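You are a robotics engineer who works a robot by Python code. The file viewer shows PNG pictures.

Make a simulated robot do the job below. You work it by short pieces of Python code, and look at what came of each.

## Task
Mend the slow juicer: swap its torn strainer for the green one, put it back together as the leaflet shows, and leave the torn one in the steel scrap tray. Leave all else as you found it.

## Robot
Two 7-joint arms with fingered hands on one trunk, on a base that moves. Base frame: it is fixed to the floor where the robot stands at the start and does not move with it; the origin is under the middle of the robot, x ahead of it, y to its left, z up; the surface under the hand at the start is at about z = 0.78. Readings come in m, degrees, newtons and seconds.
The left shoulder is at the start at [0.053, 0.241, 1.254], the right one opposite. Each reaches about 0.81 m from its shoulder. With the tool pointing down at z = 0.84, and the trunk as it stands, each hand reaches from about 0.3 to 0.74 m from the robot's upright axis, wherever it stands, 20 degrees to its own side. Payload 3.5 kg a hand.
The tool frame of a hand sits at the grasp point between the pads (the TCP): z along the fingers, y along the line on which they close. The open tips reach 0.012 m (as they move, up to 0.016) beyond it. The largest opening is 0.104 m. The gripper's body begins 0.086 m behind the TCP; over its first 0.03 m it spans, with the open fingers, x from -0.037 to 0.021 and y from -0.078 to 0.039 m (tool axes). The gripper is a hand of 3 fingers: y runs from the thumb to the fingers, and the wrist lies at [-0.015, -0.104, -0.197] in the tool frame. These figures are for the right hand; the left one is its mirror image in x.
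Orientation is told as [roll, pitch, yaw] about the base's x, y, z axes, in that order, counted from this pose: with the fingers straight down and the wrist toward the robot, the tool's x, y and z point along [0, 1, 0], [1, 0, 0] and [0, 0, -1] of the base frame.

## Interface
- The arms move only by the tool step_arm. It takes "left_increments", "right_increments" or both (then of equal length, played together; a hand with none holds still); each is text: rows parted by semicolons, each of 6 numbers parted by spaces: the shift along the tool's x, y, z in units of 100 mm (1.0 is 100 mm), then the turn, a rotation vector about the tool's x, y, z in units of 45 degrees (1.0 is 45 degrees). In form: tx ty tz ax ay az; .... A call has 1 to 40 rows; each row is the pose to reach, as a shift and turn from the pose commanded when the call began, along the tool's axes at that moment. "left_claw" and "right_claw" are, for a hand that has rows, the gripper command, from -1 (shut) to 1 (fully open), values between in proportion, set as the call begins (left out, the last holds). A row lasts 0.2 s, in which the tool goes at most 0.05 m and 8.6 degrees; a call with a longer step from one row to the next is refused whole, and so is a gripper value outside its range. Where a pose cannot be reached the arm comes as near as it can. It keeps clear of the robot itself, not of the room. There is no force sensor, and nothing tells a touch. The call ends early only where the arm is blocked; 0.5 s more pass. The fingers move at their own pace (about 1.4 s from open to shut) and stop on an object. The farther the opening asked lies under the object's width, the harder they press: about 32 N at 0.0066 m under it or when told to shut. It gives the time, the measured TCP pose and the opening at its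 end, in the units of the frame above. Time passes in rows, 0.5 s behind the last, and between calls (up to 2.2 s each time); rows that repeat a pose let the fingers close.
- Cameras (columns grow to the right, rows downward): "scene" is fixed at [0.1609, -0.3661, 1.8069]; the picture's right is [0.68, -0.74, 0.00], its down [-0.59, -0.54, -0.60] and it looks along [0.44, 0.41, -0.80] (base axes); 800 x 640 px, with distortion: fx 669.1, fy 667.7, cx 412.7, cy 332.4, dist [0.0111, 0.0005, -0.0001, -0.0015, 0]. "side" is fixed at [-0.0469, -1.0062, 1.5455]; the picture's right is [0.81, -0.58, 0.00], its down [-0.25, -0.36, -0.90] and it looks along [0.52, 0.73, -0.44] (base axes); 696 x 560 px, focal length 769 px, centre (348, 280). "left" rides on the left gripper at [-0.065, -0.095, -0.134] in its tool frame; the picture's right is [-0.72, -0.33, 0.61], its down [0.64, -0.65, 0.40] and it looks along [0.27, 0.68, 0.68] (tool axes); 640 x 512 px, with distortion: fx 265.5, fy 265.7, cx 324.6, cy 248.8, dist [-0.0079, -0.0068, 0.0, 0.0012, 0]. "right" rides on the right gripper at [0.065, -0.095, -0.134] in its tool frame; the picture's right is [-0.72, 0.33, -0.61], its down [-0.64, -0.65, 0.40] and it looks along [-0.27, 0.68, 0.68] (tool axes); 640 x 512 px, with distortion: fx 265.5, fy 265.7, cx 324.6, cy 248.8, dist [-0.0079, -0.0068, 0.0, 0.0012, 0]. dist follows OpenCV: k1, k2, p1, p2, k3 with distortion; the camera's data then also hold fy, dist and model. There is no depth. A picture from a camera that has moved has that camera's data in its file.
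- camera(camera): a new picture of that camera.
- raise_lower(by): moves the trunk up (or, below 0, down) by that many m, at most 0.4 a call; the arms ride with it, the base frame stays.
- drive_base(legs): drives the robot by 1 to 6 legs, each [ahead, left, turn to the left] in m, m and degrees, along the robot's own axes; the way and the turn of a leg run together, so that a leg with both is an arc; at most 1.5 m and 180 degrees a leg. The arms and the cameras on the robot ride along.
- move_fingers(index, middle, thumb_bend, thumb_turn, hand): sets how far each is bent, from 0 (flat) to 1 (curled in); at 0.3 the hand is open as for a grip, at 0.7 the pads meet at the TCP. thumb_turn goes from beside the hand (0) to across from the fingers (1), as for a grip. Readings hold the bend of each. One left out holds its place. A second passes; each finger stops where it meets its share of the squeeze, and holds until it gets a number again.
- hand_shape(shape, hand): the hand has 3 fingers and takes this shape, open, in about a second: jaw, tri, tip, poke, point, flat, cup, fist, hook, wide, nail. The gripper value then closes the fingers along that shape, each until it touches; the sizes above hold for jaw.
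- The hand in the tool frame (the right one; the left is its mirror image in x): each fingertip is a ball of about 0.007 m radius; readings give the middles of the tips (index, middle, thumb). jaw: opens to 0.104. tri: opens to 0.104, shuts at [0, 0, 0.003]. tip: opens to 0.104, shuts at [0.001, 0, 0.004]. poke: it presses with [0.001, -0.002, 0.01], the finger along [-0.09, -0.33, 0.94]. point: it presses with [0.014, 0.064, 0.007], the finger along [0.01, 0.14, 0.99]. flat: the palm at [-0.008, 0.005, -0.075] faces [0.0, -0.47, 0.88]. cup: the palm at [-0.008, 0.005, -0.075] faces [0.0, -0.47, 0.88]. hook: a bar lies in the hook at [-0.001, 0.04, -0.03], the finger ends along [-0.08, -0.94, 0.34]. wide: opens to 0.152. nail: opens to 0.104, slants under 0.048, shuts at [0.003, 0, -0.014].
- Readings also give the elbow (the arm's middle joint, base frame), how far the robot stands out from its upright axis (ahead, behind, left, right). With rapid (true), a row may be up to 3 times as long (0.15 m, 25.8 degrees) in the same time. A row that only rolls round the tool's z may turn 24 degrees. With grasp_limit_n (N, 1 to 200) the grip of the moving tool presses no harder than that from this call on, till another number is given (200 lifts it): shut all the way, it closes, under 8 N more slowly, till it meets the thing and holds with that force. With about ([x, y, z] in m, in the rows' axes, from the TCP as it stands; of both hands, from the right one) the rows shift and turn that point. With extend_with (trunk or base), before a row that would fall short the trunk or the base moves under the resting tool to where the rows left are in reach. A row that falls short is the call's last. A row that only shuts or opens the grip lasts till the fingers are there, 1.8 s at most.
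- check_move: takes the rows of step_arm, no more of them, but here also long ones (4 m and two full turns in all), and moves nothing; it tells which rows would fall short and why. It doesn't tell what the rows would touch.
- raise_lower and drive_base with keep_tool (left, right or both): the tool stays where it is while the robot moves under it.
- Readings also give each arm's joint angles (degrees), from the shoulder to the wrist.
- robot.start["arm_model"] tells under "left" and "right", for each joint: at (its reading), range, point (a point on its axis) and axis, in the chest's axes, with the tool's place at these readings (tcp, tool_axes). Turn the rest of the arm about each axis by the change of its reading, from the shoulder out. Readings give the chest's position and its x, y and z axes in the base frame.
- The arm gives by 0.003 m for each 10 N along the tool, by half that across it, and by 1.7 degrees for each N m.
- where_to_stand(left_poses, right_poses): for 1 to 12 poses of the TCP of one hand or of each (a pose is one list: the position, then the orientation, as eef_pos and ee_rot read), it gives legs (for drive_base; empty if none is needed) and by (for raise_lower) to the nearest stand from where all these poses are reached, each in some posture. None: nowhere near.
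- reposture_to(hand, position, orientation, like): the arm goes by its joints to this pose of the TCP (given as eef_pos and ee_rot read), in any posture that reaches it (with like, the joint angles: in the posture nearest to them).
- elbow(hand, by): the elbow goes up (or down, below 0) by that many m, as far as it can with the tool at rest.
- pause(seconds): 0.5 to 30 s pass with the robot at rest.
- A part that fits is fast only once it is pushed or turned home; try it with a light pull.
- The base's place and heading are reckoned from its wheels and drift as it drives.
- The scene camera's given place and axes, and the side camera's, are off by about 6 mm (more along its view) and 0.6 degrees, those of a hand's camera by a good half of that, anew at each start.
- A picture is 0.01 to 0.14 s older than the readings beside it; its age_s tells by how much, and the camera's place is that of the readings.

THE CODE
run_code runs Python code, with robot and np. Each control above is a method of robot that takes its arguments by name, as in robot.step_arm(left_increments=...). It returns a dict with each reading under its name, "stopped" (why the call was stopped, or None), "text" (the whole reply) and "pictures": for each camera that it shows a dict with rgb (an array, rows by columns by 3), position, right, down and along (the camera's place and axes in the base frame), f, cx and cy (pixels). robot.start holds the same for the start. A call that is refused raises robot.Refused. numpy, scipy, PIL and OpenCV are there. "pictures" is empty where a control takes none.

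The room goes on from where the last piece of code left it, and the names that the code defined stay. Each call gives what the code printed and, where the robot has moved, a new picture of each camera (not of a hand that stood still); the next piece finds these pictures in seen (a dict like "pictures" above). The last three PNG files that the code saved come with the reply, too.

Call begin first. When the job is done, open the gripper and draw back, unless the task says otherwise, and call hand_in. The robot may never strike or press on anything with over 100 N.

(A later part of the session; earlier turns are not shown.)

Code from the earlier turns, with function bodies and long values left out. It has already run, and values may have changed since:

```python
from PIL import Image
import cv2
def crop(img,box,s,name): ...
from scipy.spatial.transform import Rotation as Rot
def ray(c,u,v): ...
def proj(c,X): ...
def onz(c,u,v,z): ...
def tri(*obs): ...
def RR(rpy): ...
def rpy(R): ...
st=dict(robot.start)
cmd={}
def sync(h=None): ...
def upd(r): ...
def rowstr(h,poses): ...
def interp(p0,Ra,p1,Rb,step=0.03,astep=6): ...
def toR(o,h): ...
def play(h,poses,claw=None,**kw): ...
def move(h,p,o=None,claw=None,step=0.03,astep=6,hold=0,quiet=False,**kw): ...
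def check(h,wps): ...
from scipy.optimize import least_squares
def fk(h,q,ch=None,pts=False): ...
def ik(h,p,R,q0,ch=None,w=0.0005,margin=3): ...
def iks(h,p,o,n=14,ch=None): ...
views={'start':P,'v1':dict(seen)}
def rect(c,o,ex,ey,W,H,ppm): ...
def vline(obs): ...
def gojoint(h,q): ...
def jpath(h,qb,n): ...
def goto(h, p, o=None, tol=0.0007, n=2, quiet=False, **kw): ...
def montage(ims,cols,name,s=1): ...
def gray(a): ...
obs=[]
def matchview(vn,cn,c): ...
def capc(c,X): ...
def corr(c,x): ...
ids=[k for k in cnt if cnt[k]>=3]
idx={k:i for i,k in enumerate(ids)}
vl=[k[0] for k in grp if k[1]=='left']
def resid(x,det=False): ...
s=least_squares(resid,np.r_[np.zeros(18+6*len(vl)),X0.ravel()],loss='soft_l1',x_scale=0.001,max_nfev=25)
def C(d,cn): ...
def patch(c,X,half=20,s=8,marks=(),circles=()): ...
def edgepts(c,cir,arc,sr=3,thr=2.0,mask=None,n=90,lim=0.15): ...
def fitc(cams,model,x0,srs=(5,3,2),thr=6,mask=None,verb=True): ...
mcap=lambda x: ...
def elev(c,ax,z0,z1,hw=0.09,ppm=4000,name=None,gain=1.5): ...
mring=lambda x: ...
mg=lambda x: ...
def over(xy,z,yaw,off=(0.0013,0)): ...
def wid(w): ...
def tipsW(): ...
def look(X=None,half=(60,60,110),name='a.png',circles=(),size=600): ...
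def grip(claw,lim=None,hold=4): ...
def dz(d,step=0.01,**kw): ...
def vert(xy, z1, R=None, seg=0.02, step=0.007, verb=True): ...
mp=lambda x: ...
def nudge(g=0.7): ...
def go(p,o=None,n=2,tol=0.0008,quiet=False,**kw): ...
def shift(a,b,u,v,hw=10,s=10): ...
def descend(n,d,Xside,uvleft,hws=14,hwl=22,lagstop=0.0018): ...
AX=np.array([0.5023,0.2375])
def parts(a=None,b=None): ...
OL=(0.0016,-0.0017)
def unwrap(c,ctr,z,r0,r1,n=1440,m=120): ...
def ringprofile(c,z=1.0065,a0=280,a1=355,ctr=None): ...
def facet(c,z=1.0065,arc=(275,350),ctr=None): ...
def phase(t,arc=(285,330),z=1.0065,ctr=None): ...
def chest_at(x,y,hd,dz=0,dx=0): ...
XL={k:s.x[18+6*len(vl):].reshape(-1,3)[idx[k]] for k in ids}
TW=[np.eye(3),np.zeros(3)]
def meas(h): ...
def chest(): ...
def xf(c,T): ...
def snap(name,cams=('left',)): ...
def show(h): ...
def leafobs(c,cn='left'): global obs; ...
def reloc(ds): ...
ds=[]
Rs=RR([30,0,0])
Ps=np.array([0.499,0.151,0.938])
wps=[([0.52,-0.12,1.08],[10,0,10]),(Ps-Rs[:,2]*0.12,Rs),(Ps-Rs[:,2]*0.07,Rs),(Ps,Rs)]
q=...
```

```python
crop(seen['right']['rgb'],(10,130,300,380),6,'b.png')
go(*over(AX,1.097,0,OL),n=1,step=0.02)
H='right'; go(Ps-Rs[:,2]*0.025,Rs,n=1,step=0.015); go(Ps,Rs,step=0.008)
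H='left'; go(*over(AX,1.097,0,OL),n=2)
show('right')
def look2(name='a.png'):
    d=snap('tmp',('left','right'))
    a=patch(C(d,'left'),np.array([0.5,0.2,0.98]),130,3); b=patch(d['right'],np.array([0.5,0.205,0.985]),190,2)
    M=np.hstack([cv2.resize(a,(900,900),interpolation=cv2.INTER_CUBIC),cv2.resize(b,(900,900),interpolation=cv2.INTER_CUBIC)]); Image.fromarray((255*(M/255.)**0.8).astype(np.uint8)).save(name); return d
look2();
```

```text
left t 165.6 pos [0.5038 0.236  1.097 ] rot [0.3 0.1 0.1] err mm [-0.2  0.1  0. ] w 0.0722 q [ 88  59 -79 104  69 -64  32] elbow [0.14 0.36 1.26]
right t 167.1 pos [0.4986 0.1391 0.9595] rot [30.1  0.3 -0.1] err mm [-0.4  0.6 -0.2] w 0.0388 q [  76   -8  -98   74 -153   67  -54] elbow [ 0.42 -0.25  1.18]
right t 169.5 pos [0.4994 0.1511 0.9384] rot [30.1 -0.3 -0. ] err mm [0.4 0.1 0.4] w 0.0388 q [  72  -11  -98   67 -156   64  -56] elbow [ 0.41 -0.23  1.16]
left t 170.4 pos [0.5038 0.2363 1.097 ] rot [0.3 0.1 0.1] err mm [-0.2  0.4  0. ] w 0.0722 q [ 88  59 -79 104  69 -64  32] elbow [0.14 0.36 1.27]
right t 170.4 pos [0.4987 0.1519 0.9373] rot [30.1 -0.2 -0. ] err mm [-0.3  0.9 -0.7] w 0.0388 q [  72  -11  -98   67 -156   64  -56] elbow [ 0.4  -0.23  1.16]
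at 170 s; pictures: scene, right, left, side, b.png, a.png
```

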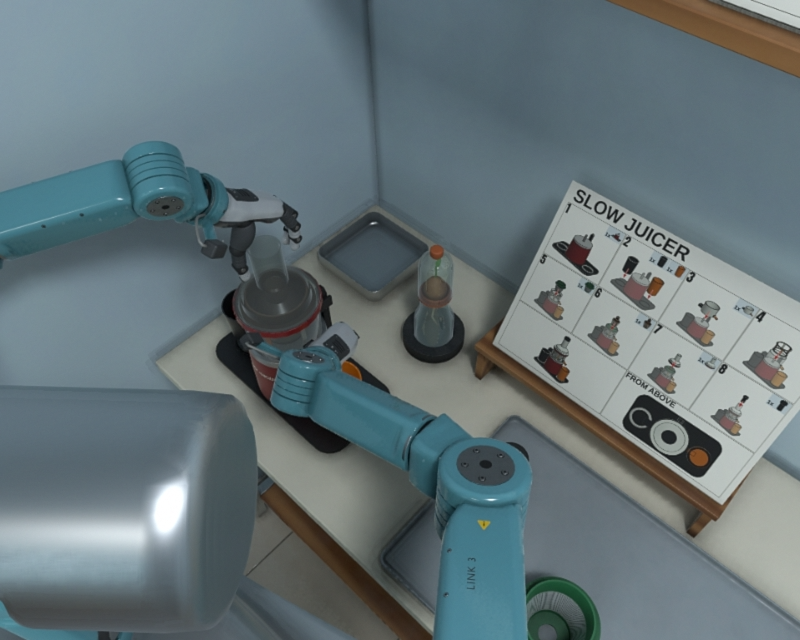

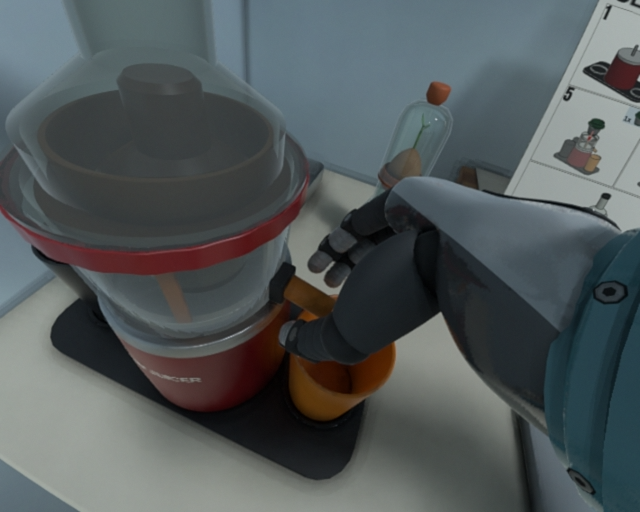

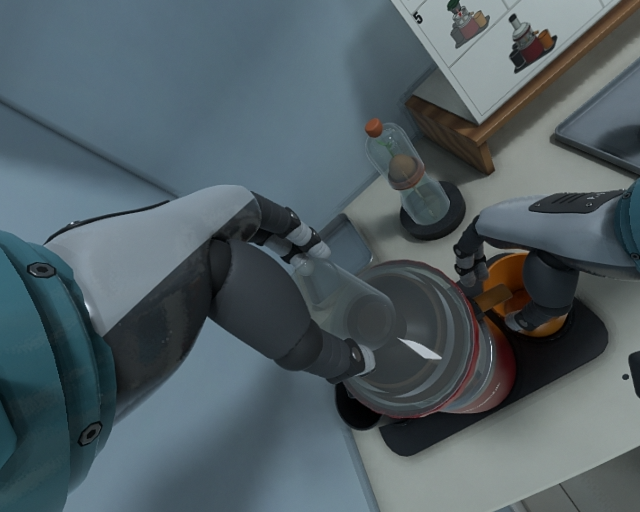

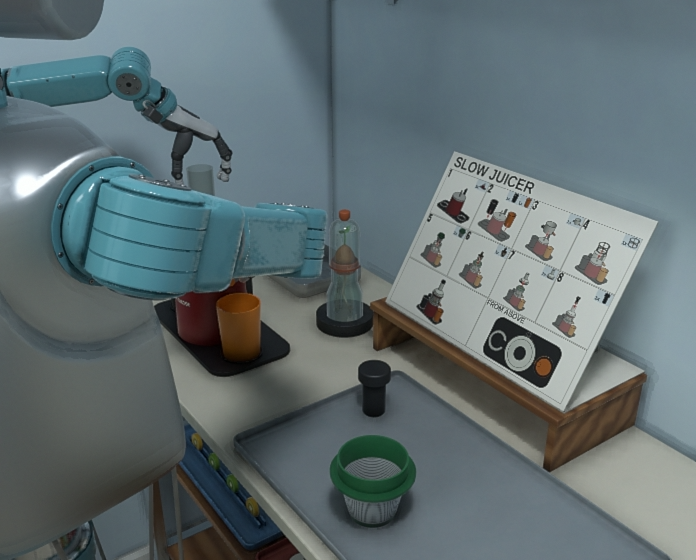

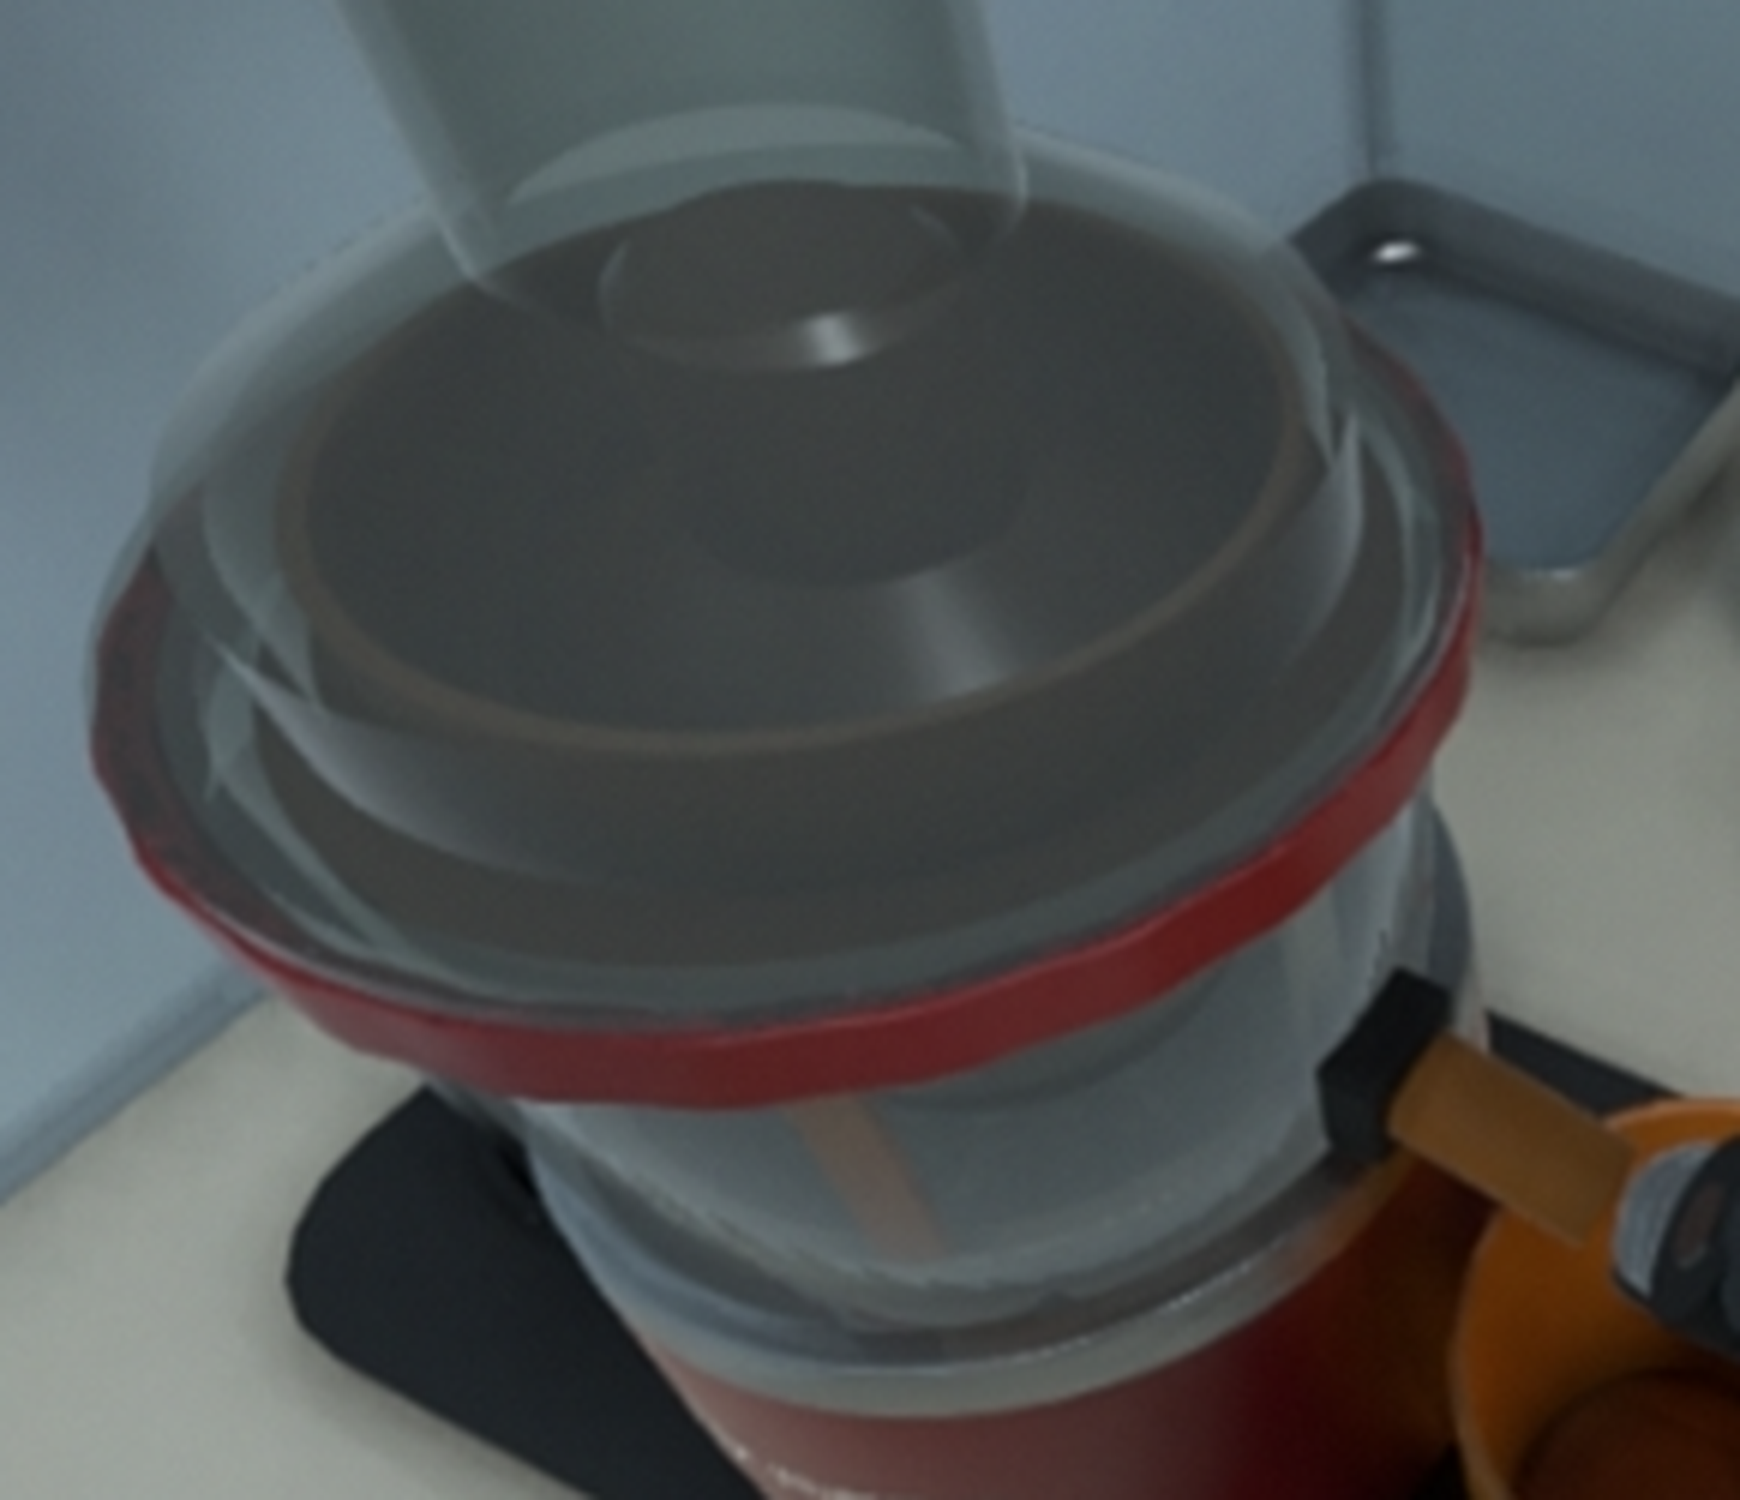

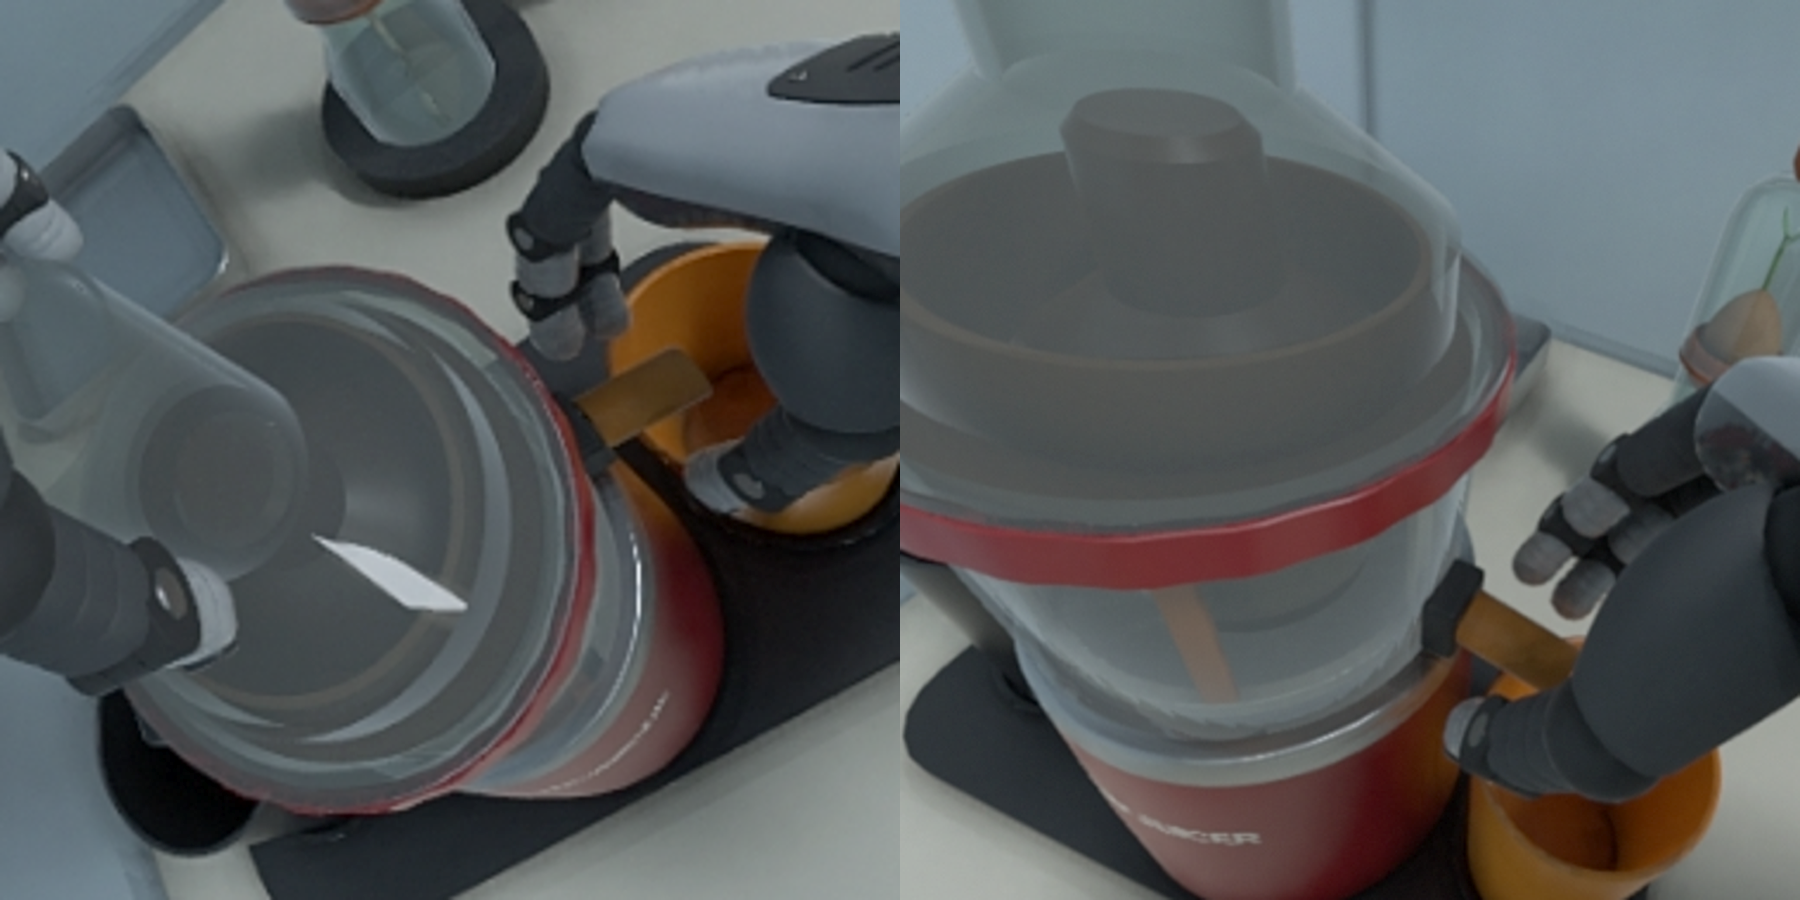

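```python
def grip(claw,lim=None,hold=4):
    kw={} if lim is None else {'grasp_limit_n':lim}
    r=move(H,cmd[H][0],claw=claw,hold=hold,quiet=True,**kw); p,R=meas(H); print(H,'w',st[H+'_width'],st[H+'_fingertips'],p,np.round(rpy(R),1)); return r
H='right'; grip(-1,15)
H='left'; grip(-1,20)
a0=snap('pull0',('left','right','scene'))
def rparts(b=None):
    b=snap('tmp',('left','right','scene')) if b is None else b
    print('     R cam',' '.join('%s %.1f,%.1f'%(nm,*shift(a0['right']['rgb'],b['right']['rgb'],u,v,hw,s)) for nm,(u,v,hw,s) in {'ring':(285,215,14,22),'knob':(160,80,30,20),'wiper':(180,310,14,20),'block':(282,283,12,15),'base':(180,380,15,12)}.items()),'| Rpos',meas('right')[0],st['right_width']); return b
for i in range(5):
    r=move(H,cmd[H][0]+[0,0,0.002],step=0.002); b=rparts()
    if r['stopped']: break
look2();
```

```text
right w 0.011 [[0.0053, 0.0115, 0.0038], [-0.0104, 0.0123, 0.0036], [0.0, -0.0124, 0.0021]] [0.4992 0.1522 0.9373] [30.1 -0.3  0.1]
left w 0.0366 [[-0.0064, 0.0237, 0.0038], [0.0114, 0.0241, 0.0057], [0.0011, -0.0317, 0.0029]] [0.5046 0.2348 1.0979] [-0.1 -0.4  0.1]
left t 175.8 pos [0.5061 0.2346 1.0983] rot [-0.2 -0.3  0.1] err mm [ 2.1 -1.3 -0.7] w 0.0372 q [ 88  59 -79 104  70 -64  32] elbow [0.14 0.36 1.27]
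     R cam ring 0.0,0.1 knob -0.1,-0.0 wiper -0.0,-0.0 block -0.1,-0.0 base 0.1,-0.0 | Rpos [0.4998 0.151  0.9366] 0.011
left t 176.4 pos [0.5057 0.2347 1.0988] rot [-0.2 -0.3  0.2] err mm [ 1.7 -1.2 -2.2] w 0.0362 q [ 88  59 -79 104  70 -64  32] elbow [0.14 0.36 1.27]
     R cam ring 0.1,0.2 knob -0.4,0.1 wiper 0.0,-0.0 block 0.0,0.3 base 0.4,-0.1 | Rpos [0.4997 0.1511 0.9367] 0.011
left t 177.0 pos [0.5057 0.2351 1.0993] rot [-0.2 -0.2  0.2] err mm [ 1.7 -0.8 -3.7] w 0.0365 q [ 88  59 -79 104  70 -64  32] elbow [0.15 0.36 1.27]
     R cam ring -0.3,-0.3 knob -0.4,-0.0 wiper -0.0,-0.0 block -0.0,0.1 base 0.1,0.1 | Rpos [0.5    0.1522 0.9384] 0.011
left t 177.5 pos [0.5057 0.2356 1.1013] rot [-0.2 -0.2  0.1] err mm [ 1.7 -0.3 -3.7] w 0.0357 q [ 88  59 -79 104  70 -64  32] elbow [0.14 0.36 1.27]
     R cam ring 0.2,-0.8 knob -0.4,-0.3 wiper 0.0,-0.2 block -0.1,-0.0 base 0.8,1.0 | Rpos [0.5004 0.1515 0.939 ] 0.0108
left t 178.0 pos [0.5058 0.2367 1.1018] rot [-0.2 -0.3  0.1] err mm [ 1.8  0.8 -5.2] w 0.0357 q [ 89  59 -78 104  70 -64  32] elbow [0.14 0.36 1.27]
     R cam ring 0.2,-0.8 knob -1.5,-0.6 wiper -0.0,-0.1 block -0.1,-0.1 base 0.7,1.3 | Rpos [0.4997 0.152  0.9392] 0.0108
at 178 s; pictures: scene, right, left, side, a.png
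```

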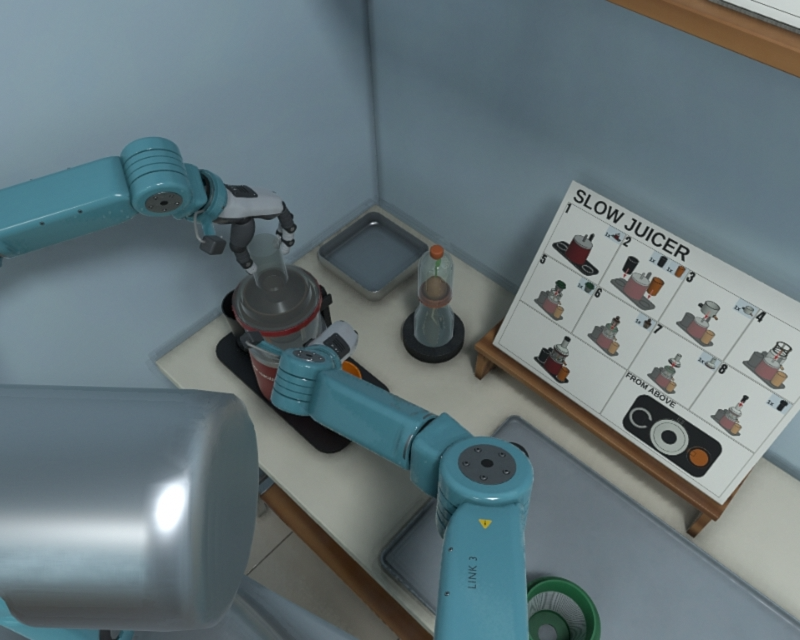

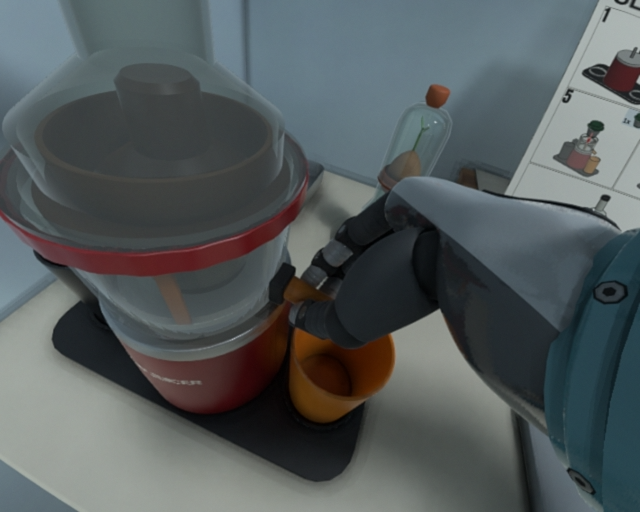

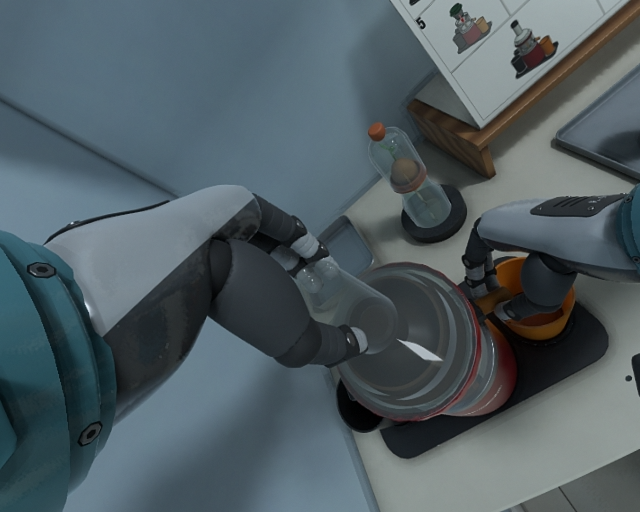

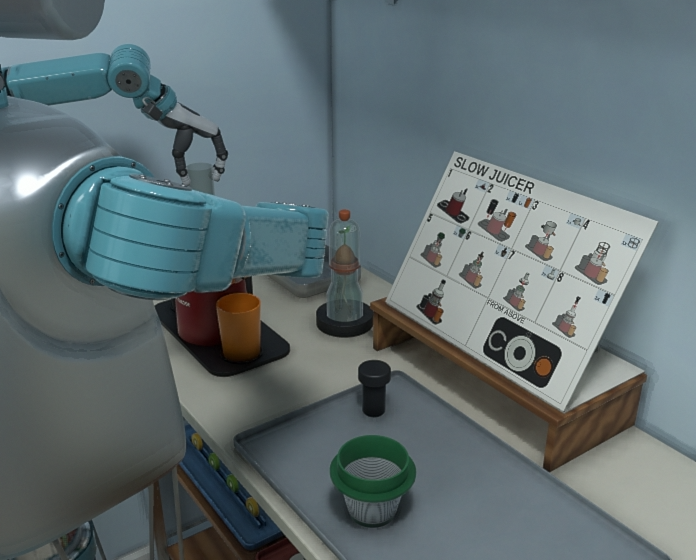

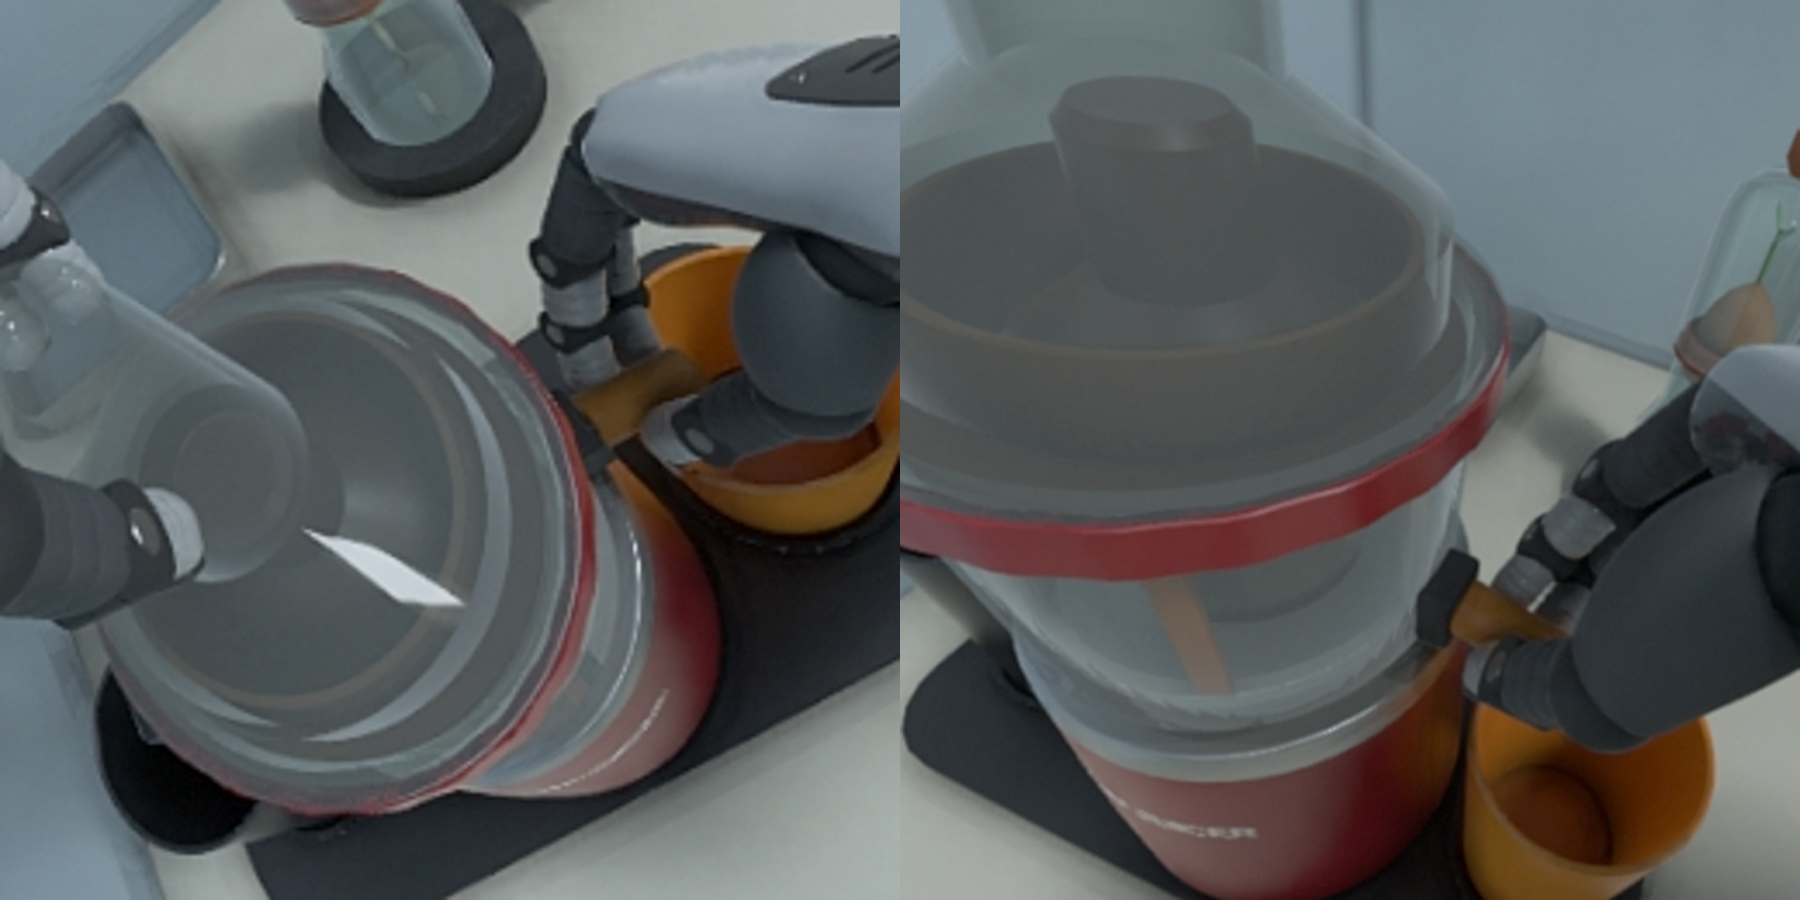

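```python
for i in range(5):
    r=move(H,cmd[H][0]+[0,0,0.002],step=0.002); b=rparts(); print('     ',st['left_fingertips'])
    lag=cmd[H][0][2]-meas(H)[0][2]
    if r['stopped'] or lag>0.0095 or lag<0.002: break
look2();
```

```text
left t 178.6 pos [0.5052 0.2354 1.1035] rot [-0.2 -0.3  0.1] err mm [ 1.2 -0.5 -5.5] w 0.0357 q [ 89  59 -78 104  70 -64  32] elbow [0.14 0.36 1.27]
     R cam ring -0.3,-0.4 knob -0.1,-1.4 wiper -0.2,-0.3 block -0.1,-0.1 base 1.3,1.8 | Rpos [0.4997 0.152  0.9395] 0.0108
      [[-0.0056, 0.0227, 0.0038], [0.0104, 0.024, 0.004], [-0.0005, -0.0319, 0.0026]]
left t 179.1 pos [0.5048 0.2346 1.1047] rot [-0.2 -0.3  0.1] err mm [ 0.8 -1.3 -6.3] w 0.0355 q [ 89  59 -78 104  70 -65  32] elbow [0.14 0.36 1.27]
     R cam ring 0.2,0.2 knob -0.8,-2.3 wiper -0.5,-0.9 block -0.1,-0.2 base 1.1,2.3 | Rpos [0.5009 0.1526 0.9408] 0.0109
      [[-0.0056, 0.0227, 0.0038], [0.0104, 0.024, 0.004], [-0.0005, -0.0319, 0.0026]]
left t 179.8 pos [0.5046 0.2346 1.1062] rot [-0.2 -0.2  0.1] err mm [ 0.6 -1.3 -6.8] w 0.0355 q [ 89  59 -78 104  70 -65  32] elbow [0.15 0.36 1.27]
     R cam ring 1.2,-0.8 knob -0.4,-3.1 wiper -0.4,-1.0 block -0.2,-0.4 base 1.6,3.1 | Rpos [0.5007 0.1521 0.9418] 0.0109
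      [[-0.0071, 0.0234, 0.0038], [0.0104, 0.024, 0.004], [-0.0005, -0.0319, 0.0026]]
left t 180.3 pos [0.504  0.2346 1.1072] rot [-0.2 -0.1 -0.2] err mm [ 0.  -1.3 -7.8] w 0.0355 q [ 89  59 -78 104  71 -65  32] elbow [0.15 0.36 1.27]
     R cam ring 0.7,-1.3 knob -1.6,-3.9 wiper -0.8,-1.2 block -0.1,-1.1 base 1.7,3.8 | Rpos [0.5002 0.1511 0.942 ] 0.011
      [[-0.0071, 0.0234, 0.0038], [0.0104, 0.024, 0.004], [-0.0005, -0.0319, 0.0026]]
left t 180.8 pos [0.504  0.2342 1.1085] rot [-0.3 -0.1 -0.2] err mm [ 0.  -1.7 -8.5] w 0.0352 q [ 89  59 -78 104  71 -65  32] elbow [0.14 0.36 1.27]
     R cam ring 1.1,-0.9 knob -1.9,-4.7 wiper -0.8,-1.3 block -0.1,-1.1 base 1.8,4.1 | Rpos [0.5002 0.1511 0.9425] 0.011
      [[-0.0071, 0.0234, 0.0038], [0.0105, 0.0241, 0.0043], [-0.0005, -0.0319, 0.0026]]
at 181 s; pictures: scene, right, left, side, a.png
```

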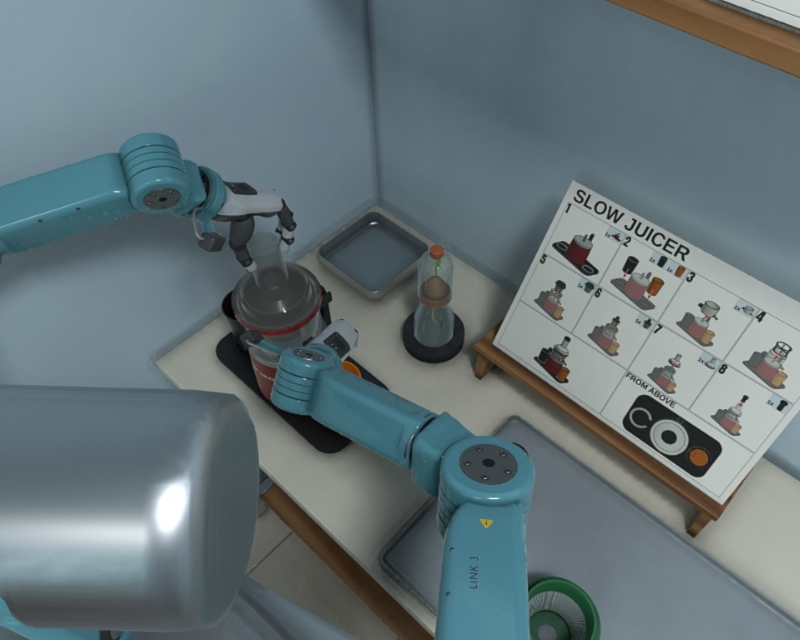

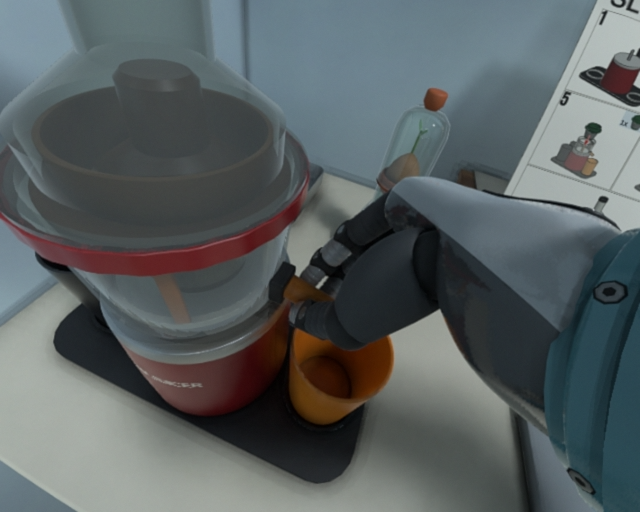

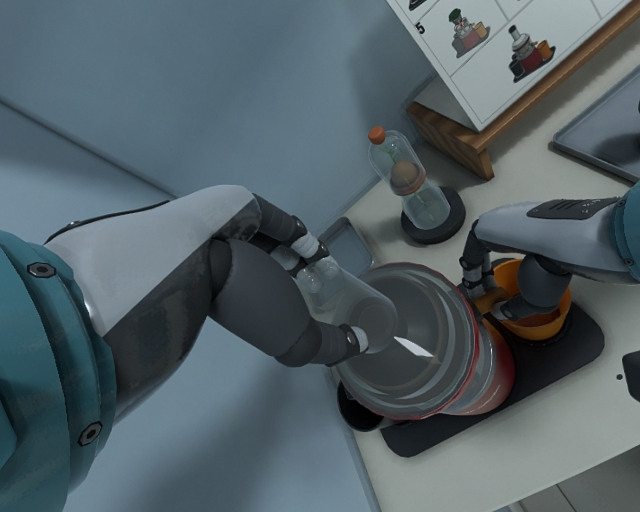

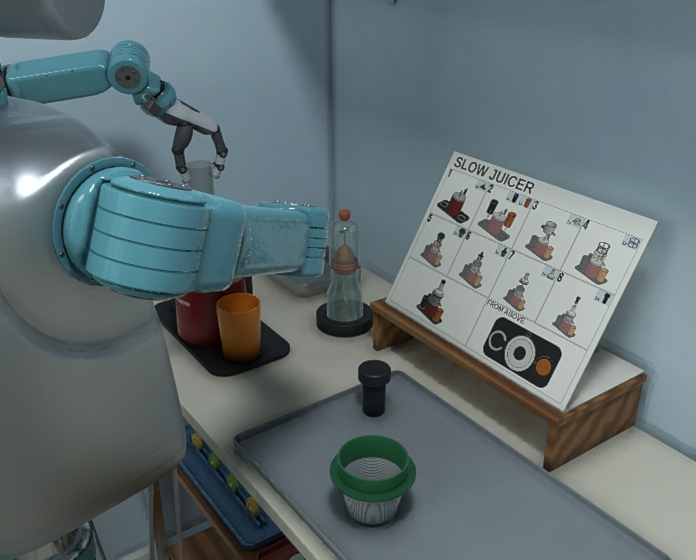

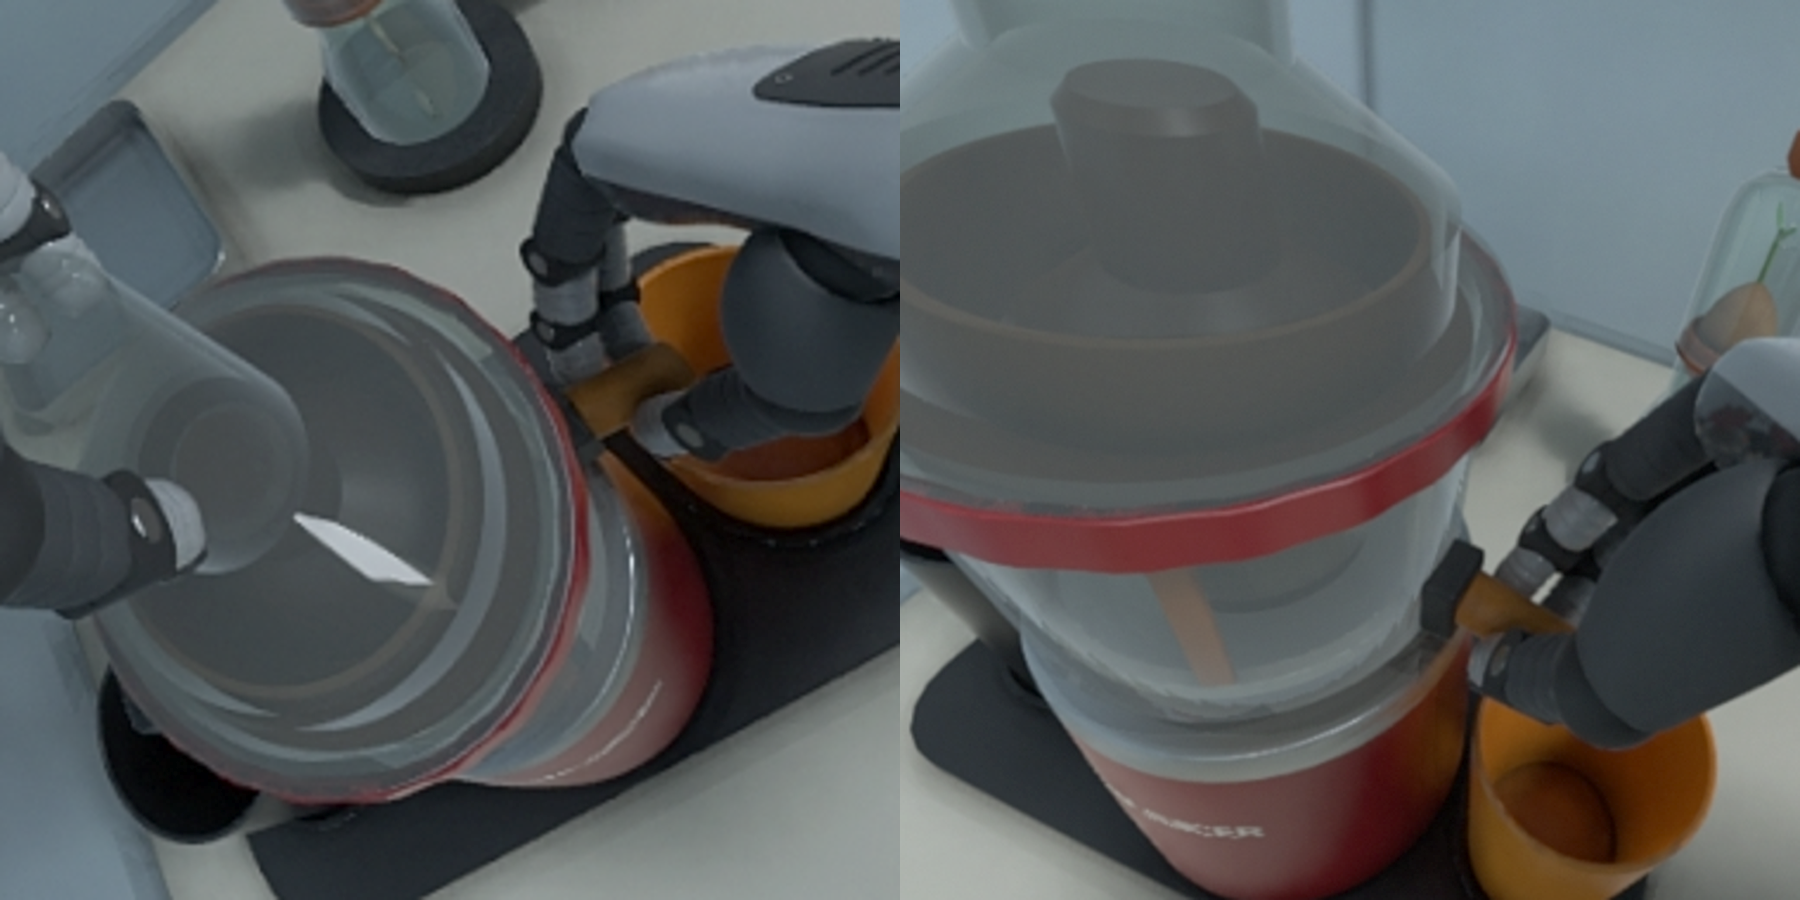

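```python
H='left'
move(H,*over(AX,1.098,0,OL),step=0.004); rparts()
H='right'; grip(wid(0.04),hold=2)
H='left'; grip(wid(0.068),hold=2)
go(*over(AX,1.097,-30,OL),astep=6,n=2)
b=snap('u0',('left','right','scene'))
def ringstrip(c,z0=0.990,z1=1.012,r=0.0675,a0=175,a1=300,n=1500,m=100):
    A,Z=np.meshgrid(np.radians(np.linspace(a0,a1,n)),np.linspace(z1,z0,m))
    X=np.stack([AX[0]+r*np.cos(A),AX[1]+r*np.sin(A),Z],-1).reshape(-1,3)
    uv=proj(c,X).astype(np.float32).reshape(m,n,2); return cv2.remap(c['rgb'],uv[...,0],uv[...,1],cv2.INTER_CUBIC)
def lphase(d,z=1.0065):
    # facet phase from the left camera over the arc that has the pale table behind it
    return phase(d,(288,328),z)
print(lphase(b))
Image.fromarray(np.clip(ringstrip(b['right'],m=200)*1.8,0,255).astype(np.uint8)).save('b.png')
look2();
```

```text
left t 182.0 pos [0.5065 0.2369 1.1001] rot [-0.2 -0.5  0.2] err mm [2.5 1.  2.1] w 0.0351 q [ 89  59 -80 104  70 -63  32] elbow [0.14 0.36 1.27]
     R cam ring -0.7,-0.7 knob -1.7,-0.1 wiper -0.4,0.1 block -0.1,-0.7 base -0.5,0.2 | Rpos [0.4993 0.151  0.9368] 0.0107
right w 0.0403 [[0.0059, 0.0272, 0.0047], [-0.0109, 0.0276, 0.0039], [-0.0002, -0.0277, 0.0029]] [0.4992 0.1509 0.9368] [30.1 -0.2 -0. ]
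left w 0.0671 [[-0.0064, 0.0413, 0.0029], [0.0108, 0.0411, 0.0037], [-0.0004, -0.0413, 0.0031]] [0.5061 0.2372 1.0996] [-0.2 -0.4  0.1]
left t 188.0 pos [0.5029 0.2356 1.0973] rot [  0.    0.1 -29.9] err mm [-0.   0.3  0.3] w 0.0671 q [ 86  58 -76  92  94 -62 -14] elbow [0.15 0.36 1.26]
(11.2, 0.34)
at 188 s; pictures: scene, right, left, side, b.png, a.png
```

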